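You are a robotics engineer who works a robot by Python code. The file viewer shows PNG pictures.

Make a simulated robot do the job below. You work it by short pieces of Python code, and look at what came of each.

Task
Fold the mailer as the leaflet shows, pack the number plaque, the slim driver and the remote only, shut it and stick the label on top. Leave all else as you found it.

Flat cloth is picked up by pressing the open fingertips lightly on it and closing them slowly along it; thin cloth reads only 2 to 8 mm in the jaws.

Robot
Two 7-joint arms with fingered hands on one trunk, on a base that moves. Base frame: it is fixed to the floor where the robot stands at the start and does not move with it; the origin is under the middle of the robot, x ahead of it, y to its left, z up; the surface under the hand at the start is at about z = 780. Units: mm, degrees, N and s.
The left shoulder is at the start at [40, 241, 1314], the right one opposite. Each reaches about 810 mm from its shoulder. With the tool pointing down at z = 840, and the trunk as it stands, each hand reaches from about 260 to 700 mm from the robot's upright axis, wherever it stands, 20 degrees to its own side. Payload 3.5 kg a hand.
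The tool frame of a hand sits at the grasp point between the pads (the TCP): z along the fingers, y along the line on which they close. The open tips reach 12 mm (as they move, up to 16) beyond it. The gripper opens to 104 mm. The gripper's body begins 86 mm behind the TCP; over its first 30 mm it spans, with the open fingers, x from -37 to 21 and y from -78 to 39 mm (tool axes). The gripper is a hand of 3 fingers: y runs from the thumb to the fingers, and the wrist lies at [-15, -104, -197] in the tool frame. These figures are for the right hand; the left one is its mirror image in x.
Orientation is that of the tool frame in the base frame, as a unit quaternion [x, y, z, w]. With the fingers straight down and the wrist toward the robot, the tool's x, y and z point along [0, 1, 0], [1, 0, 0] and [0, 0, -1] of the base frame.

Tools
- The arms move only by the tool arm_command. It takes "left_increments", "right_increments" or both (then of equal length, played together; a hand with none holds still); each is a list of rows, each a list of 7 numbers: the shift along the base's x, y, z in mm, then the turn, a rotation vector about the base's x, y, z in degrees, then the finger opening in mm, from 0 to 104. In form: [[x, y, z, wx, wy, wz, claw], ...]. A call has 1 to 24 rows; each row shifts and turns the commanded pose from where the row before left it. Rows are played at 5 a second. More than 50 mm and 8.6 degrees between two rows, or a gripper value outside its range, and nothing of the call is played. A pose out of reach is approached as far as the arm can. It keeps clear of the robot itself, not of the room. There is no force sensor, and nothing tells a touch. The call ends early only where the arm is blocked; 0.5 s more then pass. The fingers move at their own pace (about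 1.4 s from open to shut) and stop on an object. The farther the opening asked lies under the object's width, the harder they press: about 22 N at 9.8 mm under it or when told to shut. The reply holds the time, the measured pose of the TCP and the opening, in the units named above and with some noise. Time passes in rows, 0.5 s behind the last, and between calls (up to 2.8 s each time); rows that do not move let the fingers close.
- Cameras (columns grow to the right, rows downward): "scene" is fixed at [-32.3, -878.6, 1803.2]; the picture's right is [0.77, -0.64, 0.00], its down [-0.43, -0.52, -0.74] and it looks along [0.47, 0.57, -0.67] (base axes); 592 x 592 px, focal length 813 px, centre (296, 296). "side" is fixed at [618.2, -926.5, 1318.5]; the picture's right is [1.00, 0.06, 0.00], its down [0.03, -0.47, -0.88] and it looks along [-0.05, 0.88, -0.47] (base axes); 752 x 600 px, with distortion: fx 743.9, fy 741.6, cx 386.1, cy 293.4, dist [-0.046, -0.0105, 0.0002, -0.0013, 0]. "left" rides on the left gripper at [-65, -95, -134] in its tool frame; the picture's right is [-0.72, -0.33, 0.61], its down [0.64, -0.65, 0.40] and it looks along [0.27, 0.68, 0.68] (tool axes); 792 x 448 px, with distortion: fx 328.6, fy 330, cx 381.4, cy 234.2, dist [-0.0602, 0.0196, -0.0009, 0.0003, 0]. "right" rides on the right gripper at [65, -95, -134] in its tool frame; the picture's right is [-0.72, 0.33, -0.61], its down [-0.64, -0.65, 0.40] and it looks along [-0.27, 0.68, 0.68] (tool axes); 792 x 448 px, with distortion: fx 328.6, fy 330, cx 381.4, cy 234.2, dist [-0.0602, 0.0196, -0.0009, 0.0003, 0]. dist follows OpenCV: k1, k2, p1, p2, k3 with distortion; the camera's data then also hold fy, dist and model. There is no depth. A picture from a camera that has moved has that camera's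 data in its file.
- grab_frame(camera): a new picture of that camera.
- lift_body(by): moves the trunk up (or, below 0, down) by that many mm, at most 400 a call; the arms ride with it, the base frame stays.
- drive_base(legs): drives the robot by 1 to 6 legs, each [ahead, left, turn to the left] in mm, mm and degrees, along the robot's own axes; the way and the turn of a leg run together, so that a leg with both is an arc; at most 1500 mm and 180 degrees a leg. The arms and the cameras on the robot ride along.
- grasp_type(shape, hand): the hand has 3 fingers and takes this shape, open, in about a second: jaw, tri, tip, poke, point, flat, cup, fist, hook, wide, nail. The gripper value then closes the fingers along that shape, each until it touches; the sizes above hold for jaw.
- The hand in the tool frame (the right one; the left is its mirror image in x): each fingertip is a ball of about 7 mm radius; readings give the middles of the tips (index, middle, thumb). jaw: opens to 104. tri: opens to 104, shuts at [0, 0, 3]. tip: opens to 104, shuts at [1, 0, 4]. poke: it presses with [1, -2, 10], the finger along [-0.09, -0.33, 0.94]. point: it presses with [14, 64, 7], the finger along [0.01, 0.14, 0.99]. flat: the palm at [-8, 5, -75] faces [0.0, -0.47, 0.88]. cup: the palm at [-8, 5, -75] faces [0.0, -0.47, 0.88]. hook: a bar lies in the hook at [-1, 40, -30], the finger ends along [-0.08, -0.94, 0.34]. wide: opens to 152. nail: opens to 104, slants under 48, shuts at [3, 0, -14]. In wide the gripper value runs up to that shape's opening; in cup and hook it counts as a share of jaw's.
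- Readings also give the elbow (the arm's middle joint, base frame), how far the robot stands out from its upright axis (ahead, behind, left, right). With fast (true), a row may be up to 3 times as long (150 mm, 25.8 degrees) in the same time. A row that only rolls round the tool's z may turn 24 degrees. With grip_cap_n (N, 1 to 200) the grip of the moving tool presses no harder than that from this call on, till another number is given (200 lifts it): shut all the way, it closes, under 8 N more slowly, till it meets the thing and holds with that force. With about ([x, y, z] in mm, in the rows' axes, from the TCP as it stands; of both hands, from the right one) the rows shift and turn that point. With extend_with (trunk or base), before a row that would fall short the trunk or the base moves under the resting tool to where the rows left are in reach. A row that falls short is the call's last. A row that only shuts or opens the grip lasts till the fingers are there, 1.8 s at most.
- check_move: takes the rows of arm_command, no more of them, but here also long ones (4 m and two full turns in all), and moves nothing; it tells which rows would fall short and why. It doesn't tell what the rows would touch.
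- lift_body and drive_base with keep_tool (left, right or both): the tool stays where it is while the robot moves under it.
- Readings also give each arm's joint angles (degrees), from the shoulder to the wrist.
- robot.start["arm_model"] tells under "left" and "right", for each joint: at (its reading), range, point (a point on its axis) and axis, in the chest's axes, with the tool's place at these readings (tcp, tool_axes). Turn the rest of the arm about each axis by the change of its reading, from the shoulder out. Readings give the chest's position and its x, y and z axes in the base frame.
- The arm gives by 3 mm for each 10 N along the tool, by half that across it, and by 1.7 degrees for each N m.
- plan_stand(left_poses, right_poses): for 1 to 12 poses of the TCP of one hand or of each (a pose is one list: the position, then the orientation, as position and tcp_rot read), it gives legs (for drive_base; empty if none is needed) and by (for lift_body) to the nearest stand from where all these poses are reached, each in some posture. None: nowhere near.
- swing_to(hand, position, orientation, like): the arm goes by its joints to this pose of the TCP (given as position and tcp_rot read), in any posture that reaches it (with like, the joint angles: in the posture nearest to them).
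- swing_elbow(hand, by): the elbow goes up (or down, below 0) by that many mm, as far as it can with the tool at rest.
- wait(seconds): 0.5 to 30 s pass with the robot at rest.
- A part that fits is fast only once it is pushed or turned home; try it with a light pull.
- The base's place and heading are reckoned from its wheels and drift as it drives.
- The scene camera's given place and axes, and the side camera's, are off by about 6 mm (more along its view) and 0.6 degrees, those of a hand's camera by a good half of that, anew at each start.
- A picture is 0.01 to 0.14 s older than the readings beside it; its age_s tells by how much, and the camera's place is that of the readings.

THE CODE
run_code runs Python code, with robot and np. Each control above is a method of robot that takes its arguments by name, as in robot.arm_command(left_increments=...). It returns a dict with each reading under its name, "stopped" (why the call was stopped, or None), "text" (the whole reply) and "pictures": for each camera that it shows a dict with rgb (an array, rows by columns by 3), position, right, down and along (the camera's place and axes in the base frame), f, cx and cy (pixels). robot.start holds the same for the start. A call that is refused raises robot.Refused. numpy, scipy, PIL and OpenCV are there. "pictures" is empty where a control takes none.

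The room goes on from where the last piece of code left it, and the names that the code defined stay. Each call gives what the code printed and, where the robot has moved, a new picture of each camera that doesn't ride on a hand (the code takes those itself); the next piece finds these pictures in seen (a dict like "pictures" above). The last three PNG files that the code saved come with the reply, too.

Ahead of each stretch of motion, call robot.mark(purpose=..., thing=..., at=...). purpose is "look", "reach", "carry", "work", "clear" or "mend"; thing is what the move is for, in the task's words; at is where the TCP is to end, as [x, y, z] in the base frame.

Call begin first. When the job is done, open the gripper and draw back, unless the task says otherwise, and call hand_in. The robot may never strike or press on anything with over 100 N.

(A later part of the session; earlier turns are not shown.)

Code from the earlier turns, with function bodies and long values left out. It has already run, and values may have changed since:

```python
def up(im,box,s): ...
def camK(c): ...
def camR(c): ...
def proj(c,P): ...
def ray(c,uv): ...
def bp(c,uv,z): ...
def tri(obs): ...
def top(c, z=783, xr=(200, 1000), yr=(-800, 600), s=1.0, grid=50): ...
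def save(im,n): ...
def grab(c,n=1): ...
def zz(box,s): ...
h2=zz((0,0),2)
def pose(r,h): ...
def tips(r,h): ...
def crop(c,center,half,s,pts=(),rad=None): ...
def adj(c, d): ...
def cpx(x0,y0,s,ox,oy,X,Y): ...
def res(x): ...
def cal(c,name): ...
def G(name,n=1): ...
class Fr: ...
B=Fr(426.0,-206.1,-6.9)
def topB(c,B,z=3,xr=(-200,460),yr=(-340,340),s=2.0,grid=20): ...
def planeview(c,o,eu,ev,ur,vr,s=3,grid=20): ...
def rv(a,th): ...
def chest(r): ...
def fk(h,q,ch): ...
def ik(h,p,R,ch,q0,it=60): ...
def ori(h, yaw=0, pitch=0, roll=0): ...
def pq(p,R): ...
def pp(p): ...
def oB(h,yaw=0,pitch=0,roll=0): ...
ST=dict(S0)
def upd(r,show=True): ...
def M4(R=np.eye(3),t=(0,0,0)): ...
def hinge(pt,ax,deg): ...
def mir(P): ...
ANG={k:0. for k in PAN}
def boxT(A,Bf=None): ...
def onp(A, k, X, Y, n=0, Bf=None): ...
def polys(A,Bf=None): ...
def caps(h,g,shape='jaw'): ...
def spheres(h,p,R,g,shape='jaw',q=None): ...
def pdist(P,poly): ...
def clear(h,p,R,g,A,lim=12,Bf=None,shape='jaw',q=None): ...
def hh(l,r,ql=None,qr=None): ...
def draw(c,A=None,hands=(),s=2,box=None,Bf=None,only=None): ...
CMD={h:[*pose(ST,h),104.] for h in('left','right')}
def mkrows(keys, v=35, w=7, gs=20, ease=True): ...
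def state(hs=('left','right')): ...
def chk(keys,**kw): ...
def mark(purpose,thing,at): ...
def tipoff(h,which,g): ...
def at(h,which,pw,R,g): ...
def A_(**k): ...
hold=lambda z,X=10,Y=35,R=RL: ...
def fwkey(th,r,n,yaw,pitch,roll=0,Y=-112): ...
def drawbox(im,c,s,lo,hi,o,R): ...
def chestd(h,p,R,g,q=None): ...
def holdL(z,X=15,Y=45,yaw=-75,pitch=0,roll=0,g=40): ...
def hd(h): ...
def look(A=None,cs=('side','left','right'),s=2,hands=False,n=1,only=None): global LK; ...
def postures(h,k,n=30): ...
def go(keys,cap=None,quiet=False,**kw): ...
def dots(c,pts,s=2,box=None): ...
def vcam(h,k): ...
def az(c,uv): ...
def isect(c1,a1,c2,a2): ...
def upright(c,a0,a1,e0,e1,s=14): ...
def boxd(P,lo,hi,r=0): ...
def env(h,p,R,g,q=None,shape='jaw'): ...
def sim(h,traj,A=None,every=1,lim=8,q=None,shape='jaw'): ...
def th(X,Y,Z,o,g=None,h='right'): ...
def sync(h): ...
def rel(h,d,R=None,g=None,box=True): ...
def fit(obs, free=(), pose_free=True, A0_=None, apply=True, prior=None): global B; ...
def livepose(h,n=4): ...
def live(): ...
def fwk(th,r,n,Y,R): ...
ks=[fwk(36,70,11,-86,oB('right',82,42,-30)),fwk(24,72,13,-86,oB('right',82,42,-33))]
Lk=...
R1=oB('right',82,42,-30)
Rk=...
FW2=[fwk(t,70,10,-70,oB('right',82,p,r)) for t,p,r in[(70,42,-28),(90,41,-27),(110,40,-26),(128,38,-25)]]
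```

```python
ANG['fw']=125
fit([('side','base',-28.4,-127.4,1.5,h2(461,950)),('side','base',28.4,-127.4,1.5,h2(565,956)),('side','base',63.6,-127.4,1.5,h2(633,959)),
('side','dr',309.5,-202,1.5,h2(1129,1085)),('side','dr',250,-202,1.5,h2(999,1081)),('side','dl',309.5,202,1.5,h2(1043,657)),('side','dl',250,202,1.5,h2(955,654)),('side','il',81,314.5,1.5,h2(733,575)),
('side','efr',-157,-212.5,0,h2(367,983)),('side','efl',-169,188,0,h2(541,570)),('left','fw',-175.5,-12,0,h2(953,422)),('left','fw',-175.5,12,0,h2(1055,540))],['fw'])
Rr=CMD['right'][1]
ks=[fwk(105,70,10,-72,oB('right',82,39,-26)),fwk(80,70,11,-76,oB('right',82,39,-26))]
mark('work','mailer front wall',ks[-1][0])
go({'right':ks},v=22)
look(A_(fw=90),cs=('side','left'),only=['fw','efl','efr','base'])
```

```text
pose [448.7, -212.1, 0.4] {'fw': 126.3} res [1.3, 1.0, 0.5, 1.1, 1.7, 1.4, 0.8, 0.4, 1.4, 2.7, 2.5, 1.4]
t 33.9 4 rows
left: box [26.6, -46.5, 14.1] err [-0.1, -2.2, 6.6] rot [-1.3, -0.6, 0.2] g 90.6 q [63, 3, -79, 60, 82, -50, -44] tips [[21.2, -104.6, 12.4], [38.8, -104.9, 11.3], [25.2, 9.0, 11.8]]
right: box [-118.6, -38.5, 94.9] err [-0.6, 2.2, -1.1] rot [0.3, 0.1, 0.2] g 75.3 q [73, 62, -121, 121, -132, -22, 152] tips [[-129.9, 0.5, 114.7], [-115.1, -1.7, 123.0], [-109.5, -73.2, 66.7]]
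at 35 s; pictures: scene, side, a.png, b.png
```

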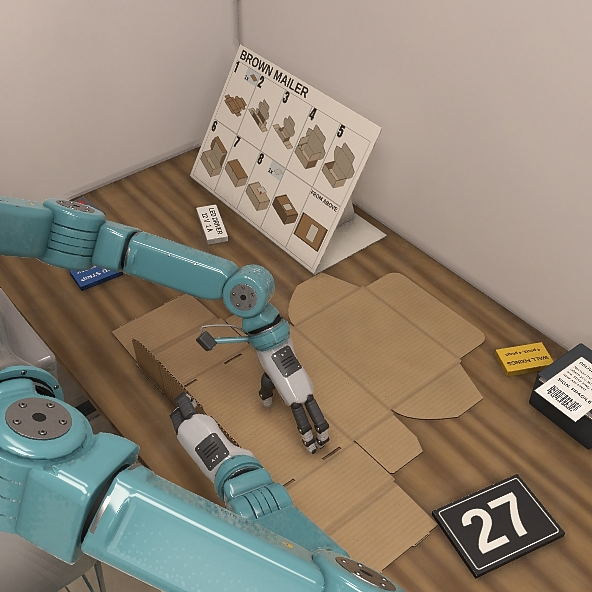

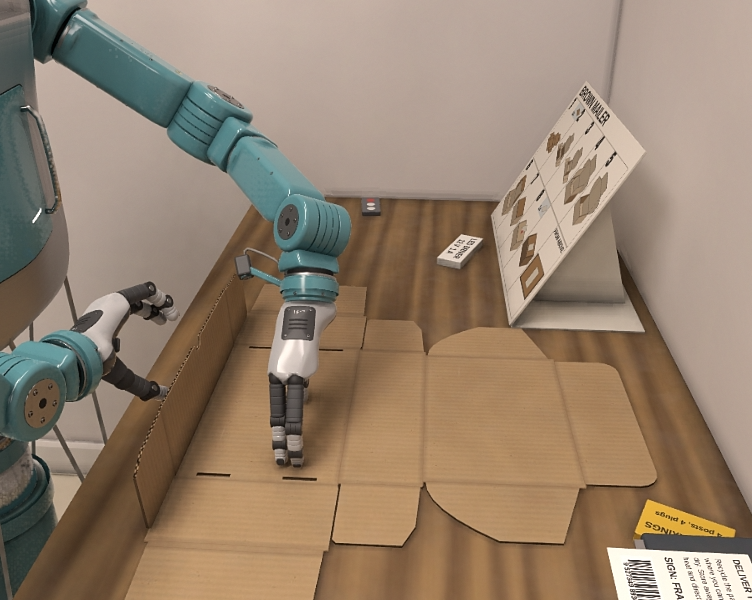

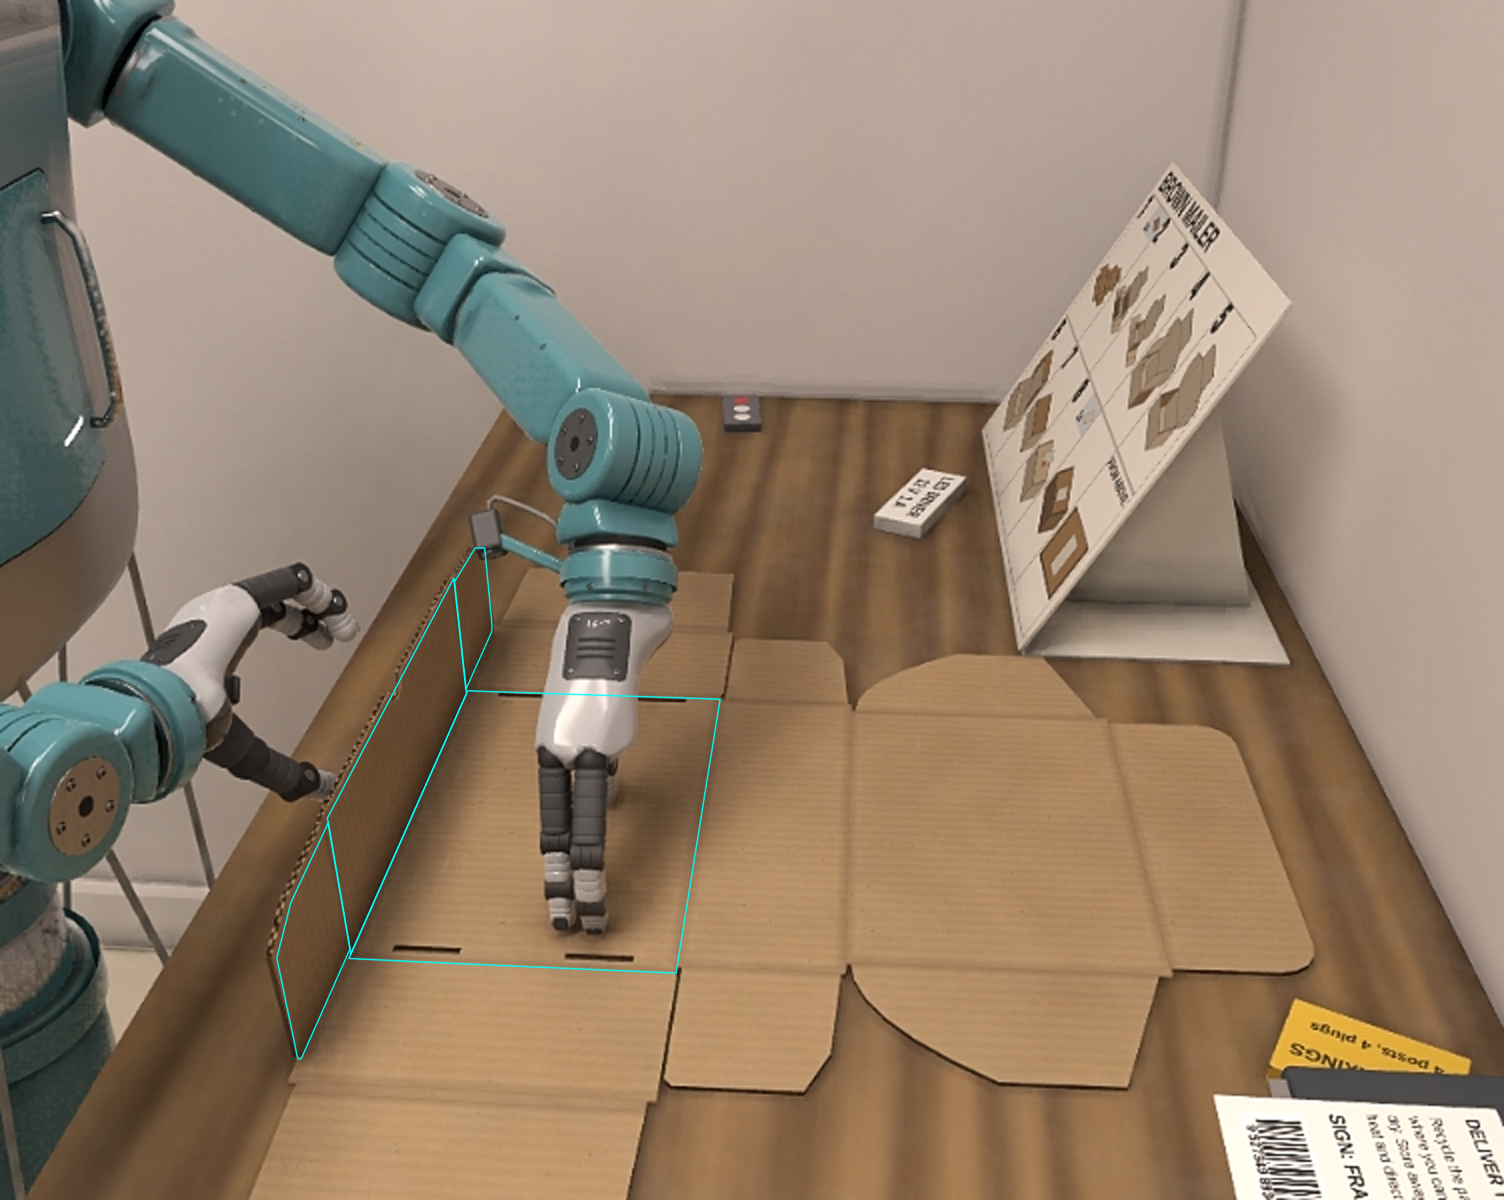

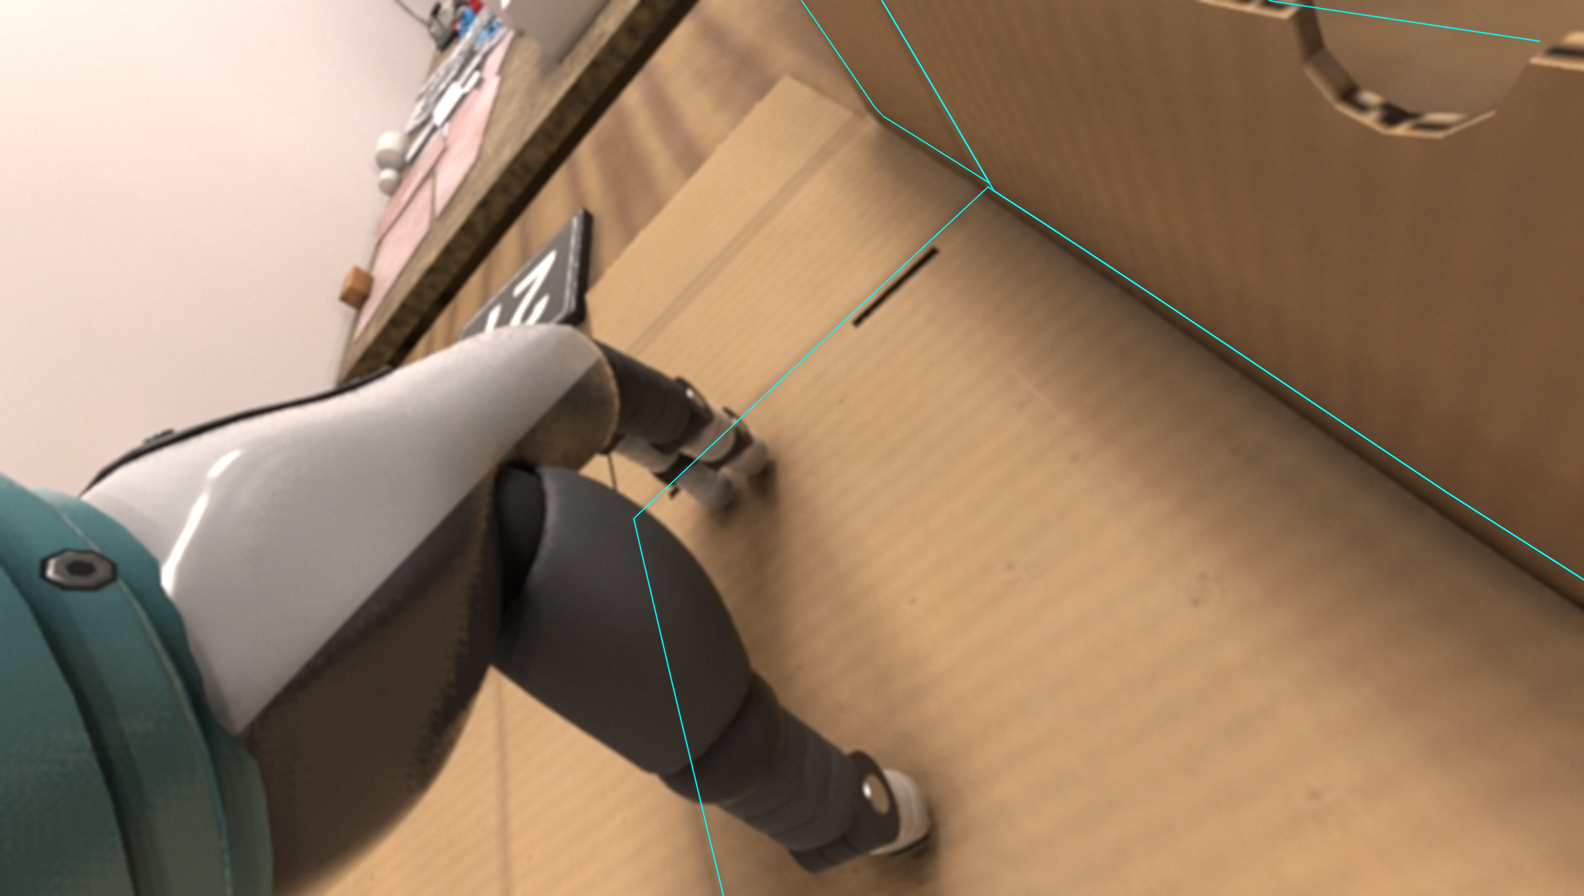

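```python
ANG['fw']=87.5
Bn=Fr(B.o[0]-60,B.o[1],B.yaw)
def kb(h,p,o,g,Bf=None): Bf=Bf or B; return (Bf.w(p),ori(h,o[0]+Bf.yaw,*o[1:]),g)
Rk=[kb('right',[-122,-60,140],(80,34,-18),76),kb('right',[-20,-190,150],(72,20,-5),85),kb('right',[215,-165,75],(60,12,0),104,Bn)]
L0=tuple(CMD['left'])
Lk=[L0,(L0[0]+[-20,0,0],L0[1],104),(L0[0]+[-60,0,0],L0[1],104)]
tr=chk({'right':Rk,'left':Lk},v=35,w=6)
sim('right',tr['right'],ANG)
print([hh(a,b)[0] for a,b in zip(tr['left'],tr['right'])])
postures('right',Rk[-1])
```

```text
13 rows; right hand would fall short: row 4, 5, 6, 7, 12 (row 4: joint 3, 7 at its end (1 is at the shoulder); short by 29.0 mm and 4.0 degrees; another posture of the arm reaches the last pose; with extend_with the robot looks for a place from which the rows are in reach)
left fingertips at the last pose, as now bent (base frame): [[411.0, -313.0, 785.0], [428.0, -314.0, 784.0], [413.0, -200.0, 787.0]]
right fingertips at the last pose, as now bent (base frame): [[622.0, -333.0, 860.0], [636.0, -342.0, 860.0], [583.0, -414.0, 842.0]]
1 [-120.9, -45.9, 115.9] [83, 64, -129, 127, -123, -19, 150] 0 {} {}
2 [-122.0, -58.3, 139.2] [95, 67, -136, 132, -119, -15, 154] 0 {} {}
3 [-116.4, -80.2, 143.5] [108, 67, -147, 132, -121, -15, 163] 1 {} {}
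4 [-99.1, -114.0, 146.5] [129, 70, -147, 134, -135, -14, 172] 156 {} {}
5 [-74.2, -150.2, 148.5] [161, 97, -145, 144, -106, 15, 134] 400 {} {}
6 [-46.1, -178.7, 149.6] [106, 77, -129, 116, -26, 25, 82] 0 {} {}
7 [-19.2, -190.0, 150.0] [96, 75, -115, 111, -35, 29, 94] 0 {} {}
8 [7.1, -190.0, 146.7] [91, 72, -107, 106, -41, 30, 103] 0 {} {}
9 [35.7, -189.1, 137.9] [87, 67, -103, 99, -45, 32, 108] 0 {} {}
10 [66.3, -186.4, 124.5] [84, 61, -99, 91, -47, 33, 112] 0 {} {}
11 [98.9, -181.1, 107.4] [81, 54, -97, 82, -48, 35, 113] 0 {} {}
12 [133.5, -172.1, 87.7] [79, 46, -94, 70, -48, 36, 113] 0 {} {}
13 [155.0, -164.6, 75.0] [77, 41, -92, 62, -48, 38, 112] 0 {} {}
[69.8, 78.0, 88.2, 97.5, 83.9, 82.1, 81.2, 77.5, 75.0, 86.0, 111.0, 145.0, 165.9]
[81, 40, -100, 62, -39, 36, 107] [301.5, -580.3, 1138.9]
[66, -17, 71, 62, -12, -95, -102] [323.4, -344.7, 1068.9]
[61, 37, -59, 62, -77, 50, 121] [278.6, -570.3, 1073.8]
[50, 27, -28, 62, -101, 65, 121] [268.5, -533.4, 1027.6]
[101, 29, -147, 62, -154, -33, -110] [335.6, -540.9, 1206.6]
[48, 25, -23, 62, 75, -68, -60] [267.8, -524.6, 1021.1]
[93, -13, 125, 62, 123, 79, 55] [360.3, -359.3, 1172.8]
at 37 s; pictures: scene, side
```

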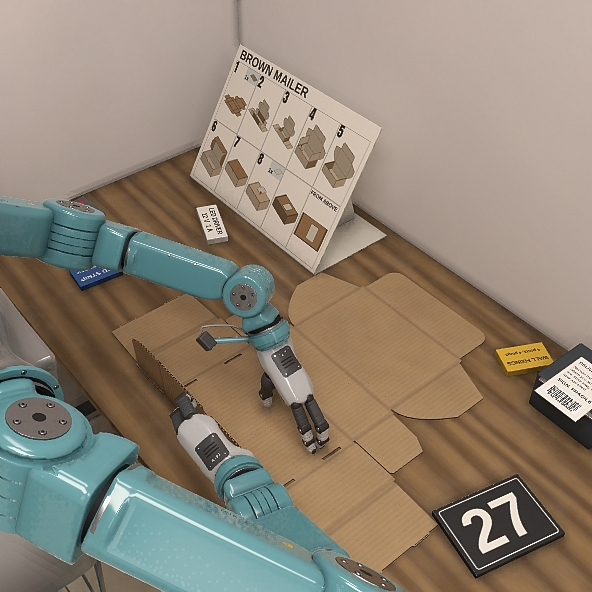

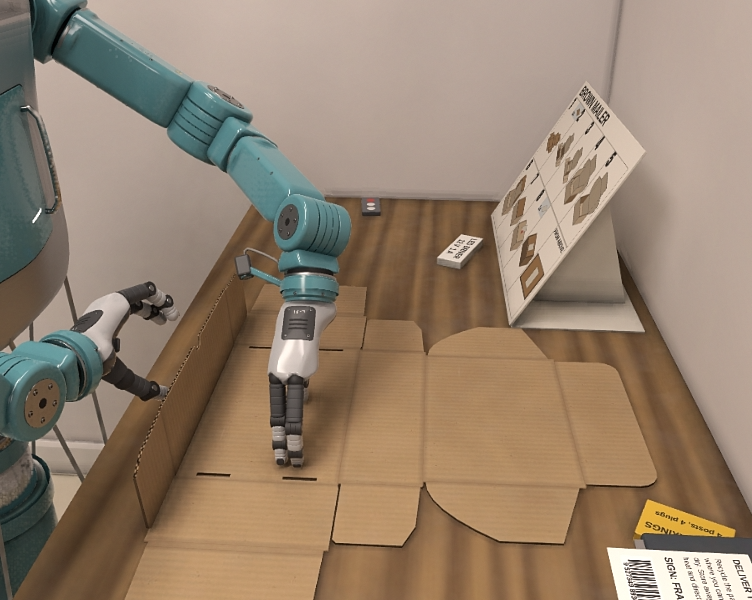

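```python
Rk=[kb('right',[-118,-70,135],(72,27,-24),76),kb('right',[-70,-130,140],(48,10,-16),80),kb('right',[20,-190,125],(36,0,-4),90),kb('right',[130,-180,95],(48,6,0),104),kb('right',[215,-165,70],(60,12,0),104,Bn)]
Lk=[L0,L0,(L0[0]+[-20,0,0],L0[1],104),(L0[0]+[-50,0,0],L0[1],104),(L0[0]+[-60,0,0],L0[1],104)]
tr=chk({'right':Rk,'left':Lk},v=35,w=6)
sim('right',tr['right'],ANG)
print([hh(a,b)[0] for a,b in zip(tr['left'],tr['right'])])
```

```text
19 rows; right hand would fall short: row 6, 7 (row 6: joint 4 at its end (1 is at the shoulder); short by 9.0 mm and 5.0 degrees; another posture of the arm reaches the last pose; with extend_with the robot looks for a place from which the rows are in reach)
left fingertips at the last pose, as now bent (base frame): [[411.0, -313.0, 785.0], [428.0, -314.0, 784.0], [413.0, -200.0, 787.0]]
right fingertips at the last pose, as now bent (base frame): [[622.0, -333.0, 855.0], [636.0, -342.0, 855.0], [583.0, -414.0, 837.0]]
1 [-118.1, -46.1, 106.0] [76, 65, -122, 126, -120, -17, 143] 0 {} {}
2 [-118.1, -55.2, 121.5] [56, 71, -97, 133, -90, -4, 112] 0 {} {}
3 [-118.0, -64.5, 132.3] [75, 72, -115, 138, -43, -12, 70] 0 {} {}
4 [-117.6, -74.0, 135.7] [75, 73, -115, 142, -26, -19, 55] 0 {} {}
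5 [-114.2, -83.3, 137.2] [71, 74, -109, 144, -14, -25, 45] 8 {} {}
6 [-107.8, -92.5, 138.3] [67, 74, -102, 144, -5, -32, 41] 24 {} {}
7 [-98.9, -102.2, 139.1] [64, 73, -96, 144, 3, -39, 39] 30 {} {}
8 [-88.1, -112.5, 139.7] [62, 72, -91, 144, 10, -45, 38] 26 {} {}
9 [-76.0, -124.1, 140.0] [62, 71, -87, 144, 17, -49, 38] 13 {} {}
10 [-61.5, -138.7, 139.5] [62, 71, -83, 143, 24, -51, 37] 0 {} {}
11 [-38.3, -160.5, 136.1] [64, 71, -80, 136, 36, -50, 34] 0 {} {}
12 [-9.5, -181.0, 130.8] [66, 69, -78, 127, 48, -50, 28] 0 {} {}
13 [20.4, -190.0, 124.9] [67, 65, -76, 119, 55, -50, 22] 0 {} {}
14 [55.1, -188.8, 117.7] [67, 61, -75, 109, 62, -47, 13] 0 {} {}
15 [93.3, -185.6, 108.4] [67, 55, -74, 96, 73, -43, -2] 0 {} {}
16 [123.8, -181.4, 98.2] [66, 50, -72, 84, 85, -42, -21] 0 {} {}
17 [140.4, -176.4, 88.0] [64, 45, -67, 75, 94, -44, -36] 0 {} {}
18 [151.9, -169.4, 77.0] [61, 40, -61, 66, 100, -48, -52] 0 {} {}
19 [155.0, -164.6, 70.0] [59, 36, -56, 61, 101, -51, -60] 0 {} {}
[68.2, 70.4, 75.0, 80.4, 84.9, 89.2, 80.6, 70.5, 61.6, 55.5, 51.2, 64.3, 74.8, 91.8, 121.0, 139.1, 151.8, 162.5, 164.4]
at 39 s; pictures: scene, side
```

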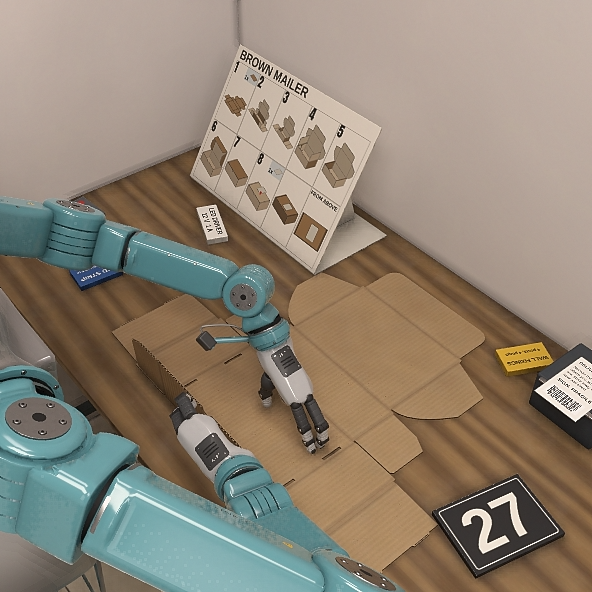

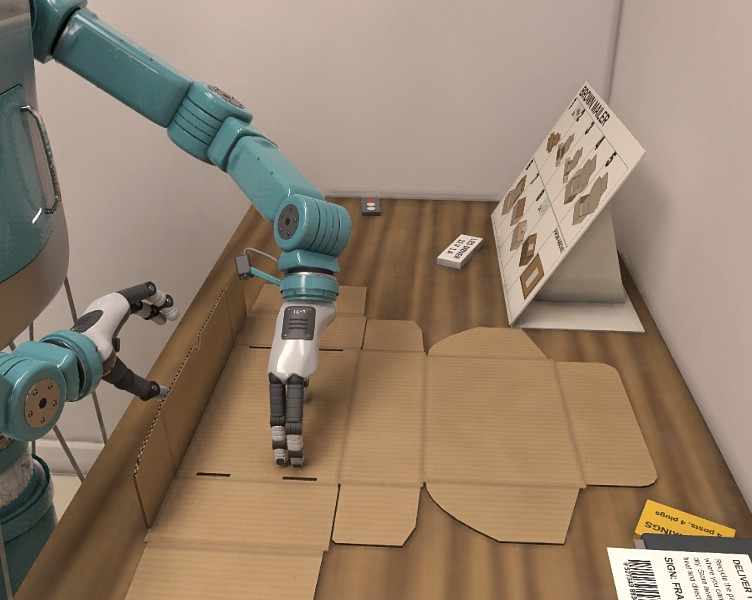

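```python
def ok(keys,**kw):
    rows,traj=mkrows(keys,**kw); n=len(next(iter(rows.values())))
    r=robot.check_move(**{h+'_increments':np.round(rows[h][:24],3).tolist() for h in rows})
    good='every row is in reach' in r['text']
    if not good: print(n,'rows;',r['text'].split('\n')[0])
    return good
Rk=[kb('right',[-114,-62,130],(68,36,-25),76),kb('right',[-52,-135,128],(46,25,-20),80),kb('right',[30,-190,112],(36,9,-8),90),kb('right',[130,-180,92],(48,7,0),104),kb('right',[215,-165,70],(60,12,0),104,Bn)]
rows,tr=mkrows({'right':Rk,'left':Lk},v=35,w=6)
sim('right',tr['right'],ANG)
print([hh(a,b)[0] for a,b in zip(tr['left'],tr['right'])]); print(ok({'right':Rk,'left':Lk},v=35,w=6))
```

```text
1 [-117.8, -44.3, 106.5] [73, 65, -120, 126, -121, -19, 142] 0 {} {}
2 [-116.5, -51.8, 122.1] [60, 70, -104, 131, -103, -13, 124] 0 {} {}
3 [-114.3, -60.9, 129.9] [49, 73, -93, 136, -74, -12, 94] 0 {} {}
4 [-109.3, -72.3, 129.9] [49, 74, -93, 138, -57, -17, 79] 0 {} {}
5 [-99.0, -86.6, 129.7] [48, 75, -91, 139, -45, -21, 71] 0 {} {}
6 [-85.1, -102.5, 129.3] [48, 75, -89, 140, -35, -25, 66] 0 {} {}
7 [-69.3, -118.7, 128.7] [48, 75, -87, 139, -26, -29, 61] 0 {} {}
8 [-53.3, -133.8, 128.1] [49, 75, -85, 139, -17, -32, 57] 0 {} {}
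9 [-37.3, -149.4, 126.4] [51, 75, -83, 137, -6, -35, 53] 0 {} {}
10 [-19.4, -166.7, 122.9] [55, 74, -81, 134, 8, -37, 47] 0 {} {}
11 [0.7, -181.5, 118.3] [59, 72, -80, 129, 23, -39, 40] 0 {} {}
12 [23.4, -189.5, 113.3] [62, 69, -80, 122, 36, -39, 33] 0 {} {}
13 [52.7, -189.2, 108.1] [65, 64, -80, 113, 50, -36, 21] 0 {} {}
14 [91.0, -186.0, 101.8] [70, 58, -81, 99, 71, -34, 1] 0 {} {}
15 [123.2, -181.6, 94.6] [70, 51, -78, 85, 89, -37, -22] 0 {} {}
16 [140.3, -176.4, 86.3] [67, 46, -72, 75, 97, -41, -37] 0 {} {}
17 [152.0, -169.4, 76.5] [63, 40, -65, 66, 103, -46, -52] 0 {} {}
18 [155.0, -164.6, 70.0] [61, 37, -59, 61, 103, -50, -60] 0 {} {}
[67.2, 68.4, 72.3, 77.1, 82.8, 72.3, 60.7, 52.5, 46.8, 51.4, 62.5, 73.0, 88.3, 117.1, 137.3, 151.4, 162.5, 164.4]
True
at 41 s; pictures: scene, side
```

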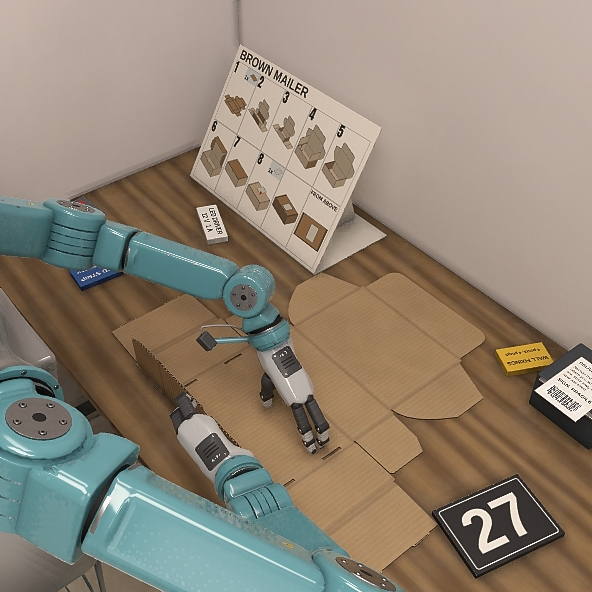

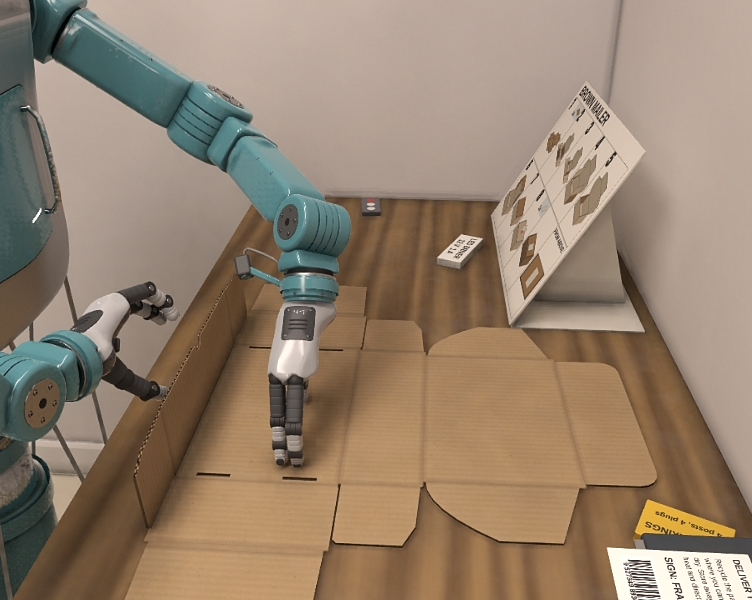

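```python
mark('reach','mailer back wall',Rk[-1][0])
if go({'right':Rk,'left':Lk},v=35,w=6):
    r=upd(robot.grasp_type(shape='nail',hand='right')); print(ST['right_fingertips'],ST['right_gripper_width'])
    k=rel('right',[-2,-4,-32],g=44)
    go({'right':[k]},v=8,gs=12); print(ST['right_fingertips'])
B=Bn
look(ANG,cs=('side','right','left'))
```

```text
t 46.1 18 rows
left: box [-29.6, -43.9, 12.7] err [3.7, 0.0, 5.2] rot [-1.4, -0.8, 0.6] g 92.5 q [62, 10, -84, 79, 72, -47, -27] tips [[-34.5, -102.1, 11.1], [-16.9, -102.3, 10.1], [-31.1, 12.0, 9.2]]
right: box [156.5, -164.1, 69.0] err [1.5, 0.5, -1.0] rot [0.4, 0.0, -0.2] g 94.5 q [76, 40, -91, 60, 132, -38, -70] tips [[179.7, -110.5, 78.7], [195.4, -119.1, 77.4], [127.1, -214.0, 56.0]]
[[-0.1, 57.4, 3.1], [-9.0, -3.7, -45.2], [0.3, -59.4, 0.4]] 96.4
t 48.9 6 rows
left: box [-29.5, -44.4, 13.6] err [3.8, -0.5, 6.1] rot [-1.1, -0.7, 0.3] g 90.0 q [62, 10, -84, 79, 72, -47, -27] tips [[-34.8, -102.6, 11.8], [-17.7, -103.0, 11.0], [-31.3, 9.8, 10.9]]
right: box [153.6, -167.9, 36.4] err [0.6, 0.7, -1.6] rot [0.1, -0.0, -0.2] g 50.3 q [71, 38, -87, 55, 133, -39, -75] tips [[166.9, -144.3, 54.5], [154.3, -184.4, 83.3], [135.8, -195.3, 44.4]]
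[[0.4, 30.3, -12.0], [-8.9, -3.8, -48.8], [1.6, -30.2, -14.7]]
at 50 s; pictures: scene, side, a.png, b.png, c.png
```

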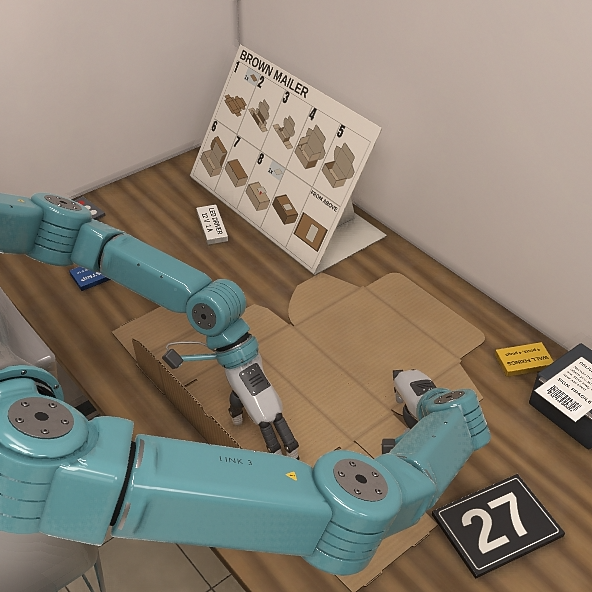

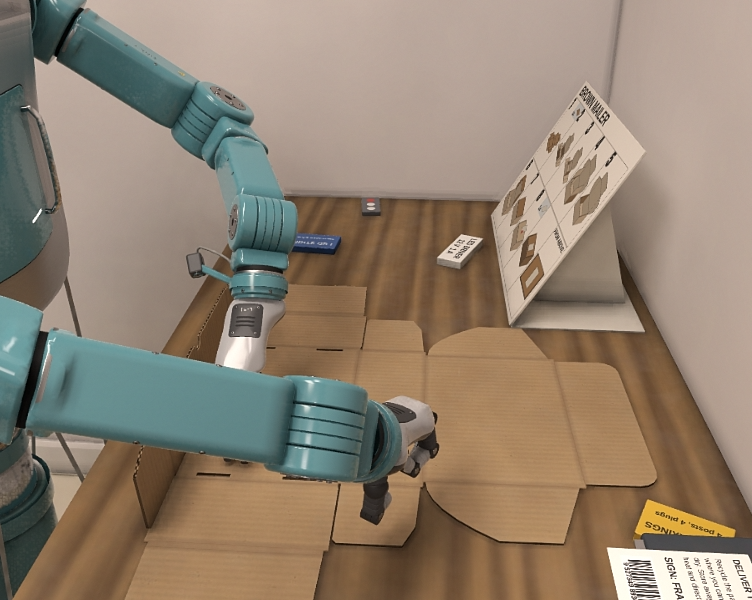

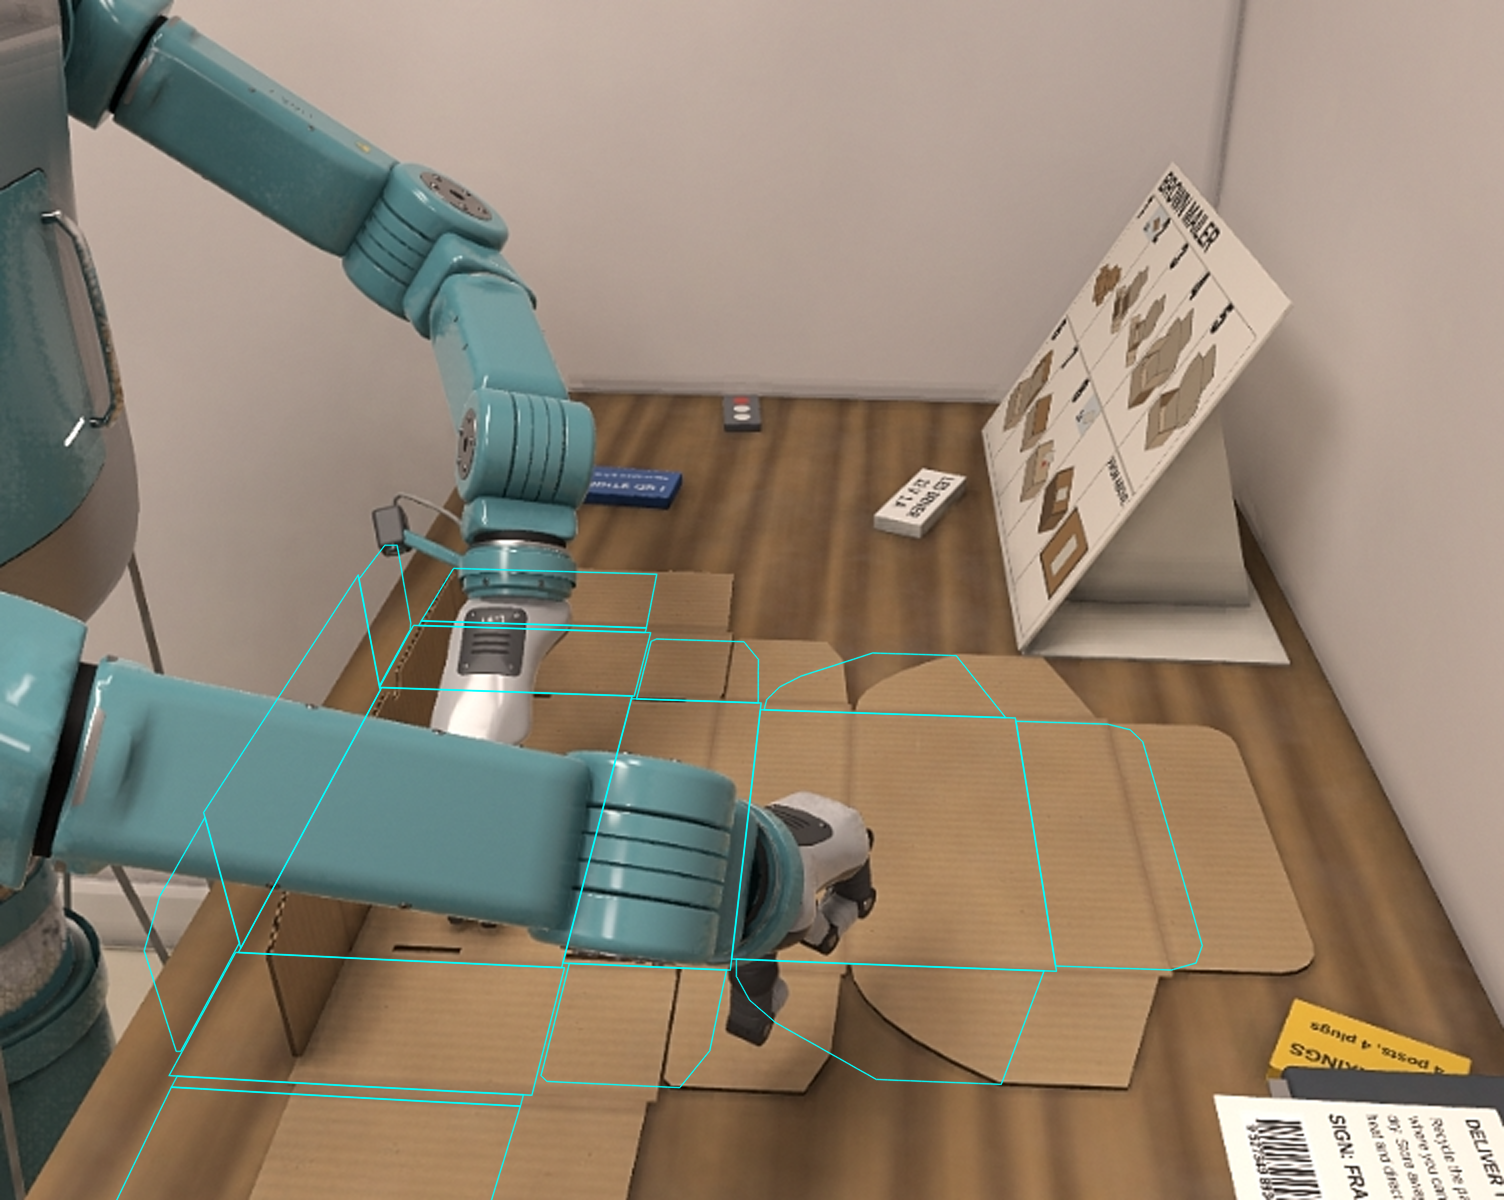

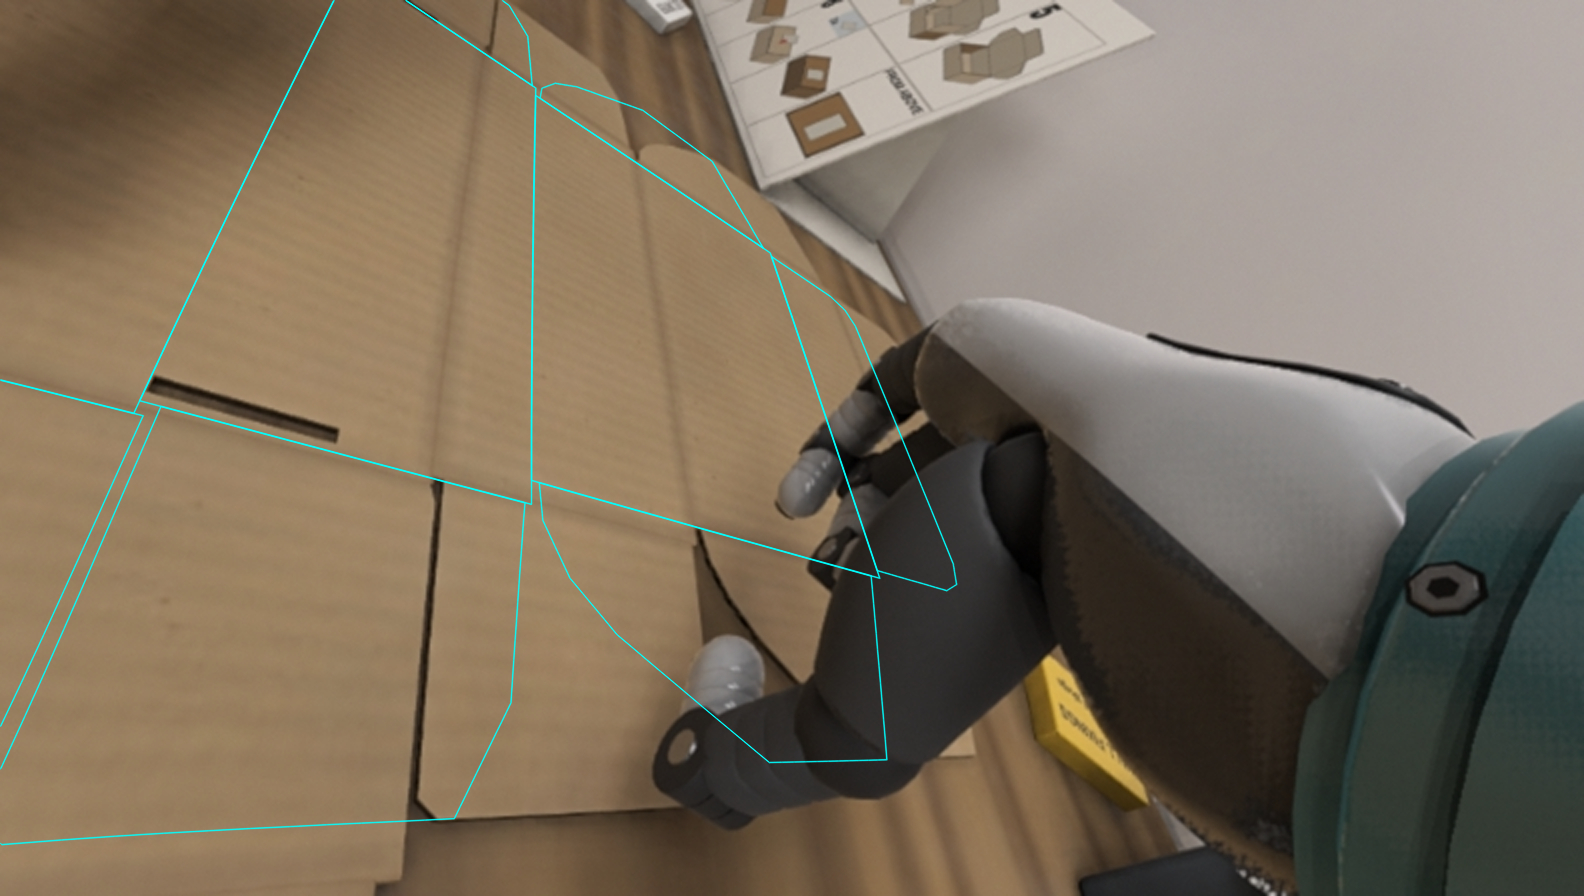

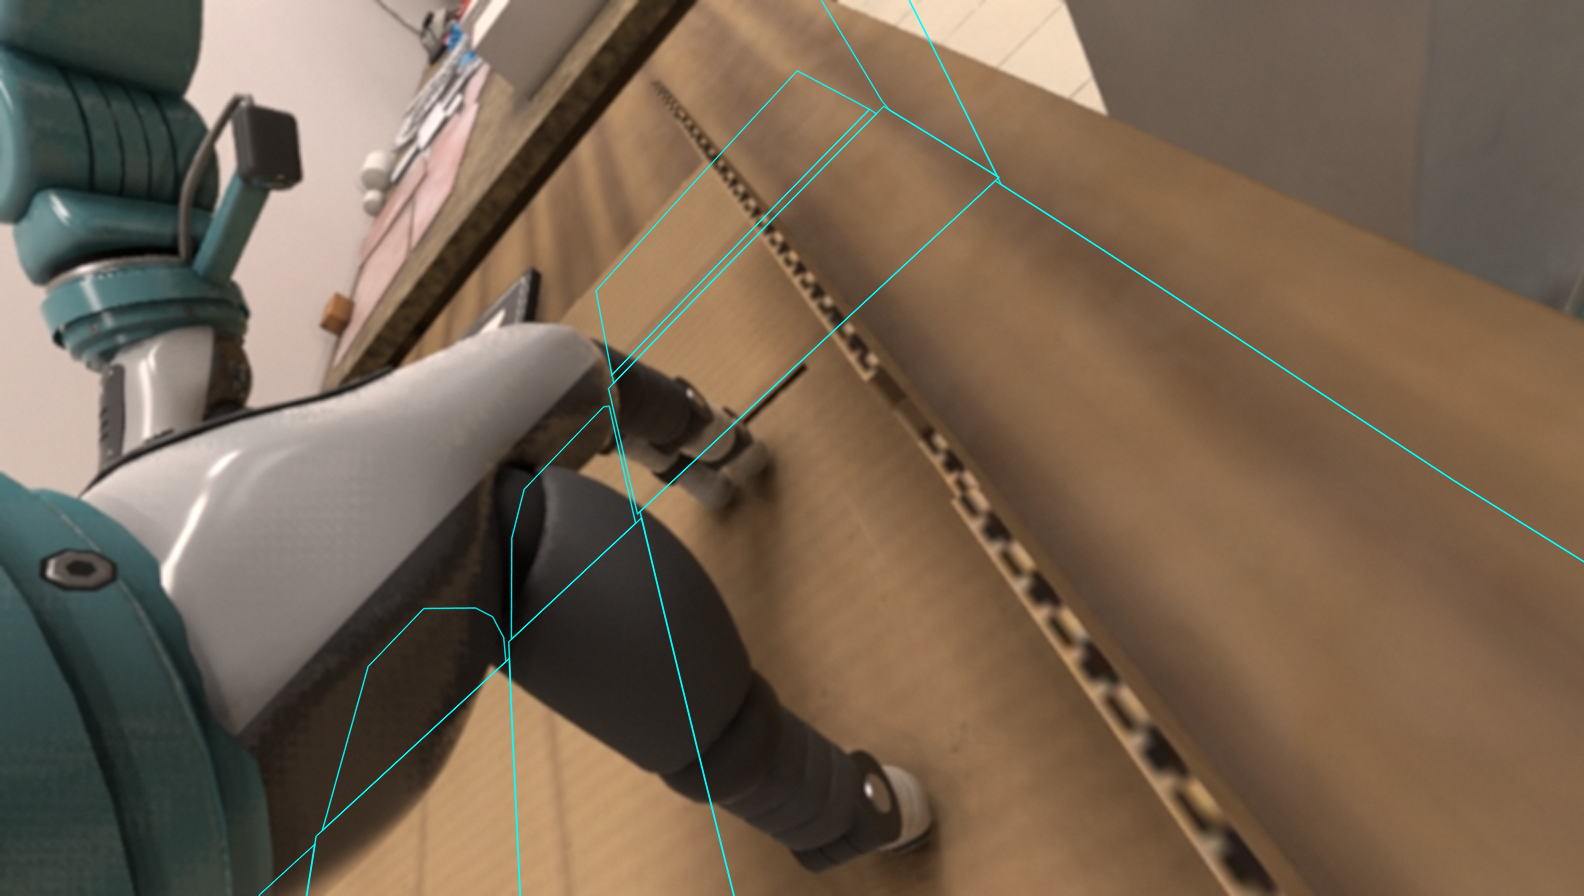

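```python
B=Fr(448.7,-212.1,0.4)
Bn=Fr(448.7-55,-212.1,0.4)
Lk=[holdL(6,-36,-42,-90,0,-2,104),holdL(7,-72,-35,-90,0,-6,104),holdL(7,-128,-35,-90,0,-6,104)]
for k in Lk[:2]: print(clear('left',*k,ANG),env('left',*k))
mark('mend','mailer',Lk[-1][0])
go({'left':Lk},v=[10,22,16])
B=Bn
Lk=[holdL(14,-60,-40,-90,0,-4,104),holdL(16,20,-45,-90,0,0,104),holdL(4,35,-45,-90,0,0,104),holdL(-4,35,-45,-90,0,0,104)]
print(hh(Lk[-1],(CMD['right'][0],CMD['right'][1],50)))
mark('reach','mailer base, held down',Lk[-1][0])
go({'left':Lk},v=[25,35,15,4])
look(ANG,cs=('side','right'))
```

```text
{'base:thumb': 3.7, 'base:index': 3.9, 'base:middle': 2.3, 'table:thumb': 6.7, 'table:index': 6.9, 'table:middle': 5.3} {}
{'base:thumb': 4.7, 'base:index': 5.3, 'base:middle': 2.6, 'fw:thumb': 5.1, 'fw:index': 0.0, 'fw:palm': 5.8, 'table:thumb': 7.7, 'table:index': 8.3, 'table:middle': 5.6} {}
t 51.9 7 rows
left: box [-127.4, -34.5, 20.6] err [0.6, 0.5, 2.6] rot [-0.1, -0.4, 0.3] g 101.2 q [58, 16, -88, 99, 63, -51, -9] tips [[-133.6, -92.5, 18.4], [-116.8, -93.2, 15.7], [-127.9, 24.2, 19.2]]
right: box [153.7, -168.2, 36.5] err [0.8, 0.4, -1.5] rot [0.1, 0.1, -0.2] g 43.8 q [71, 38, -88, 55, 133, -39, -75] tips [[165.3, -146.4, 56.4], [155.2, -184.0, 81.5], [135.9, -195.6, 45.0]]
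(145.2, 'palm', 'palm')
t 53.7 7 rows
left: box [33.9, -44.8, 13.8] err [-1.1, 0.2, 6.8] rot [-1.3, -0.5, 0.2] g 100.7 q [62, 9, -83, 76, 74, -48, -31] tips [[27.9, -102.9, 12.1], [44.8, -102.8, 12.2], [33.7, 13.8, 11.2]]
right: box [208.4, -168.4, 36.6] err [0.5, 0.6, -1.4] rot [0.1, -0.0, -0.2] g 43.8 q [71, 38, -88, 55, 133, -39, -75] tips [[220.0, -146.5, 56.5], [209.8, -184.1, 81.6], [190.6, -195.8, 45.1]]
at 54 s; pictures: scene, side, a.png, b.png
```

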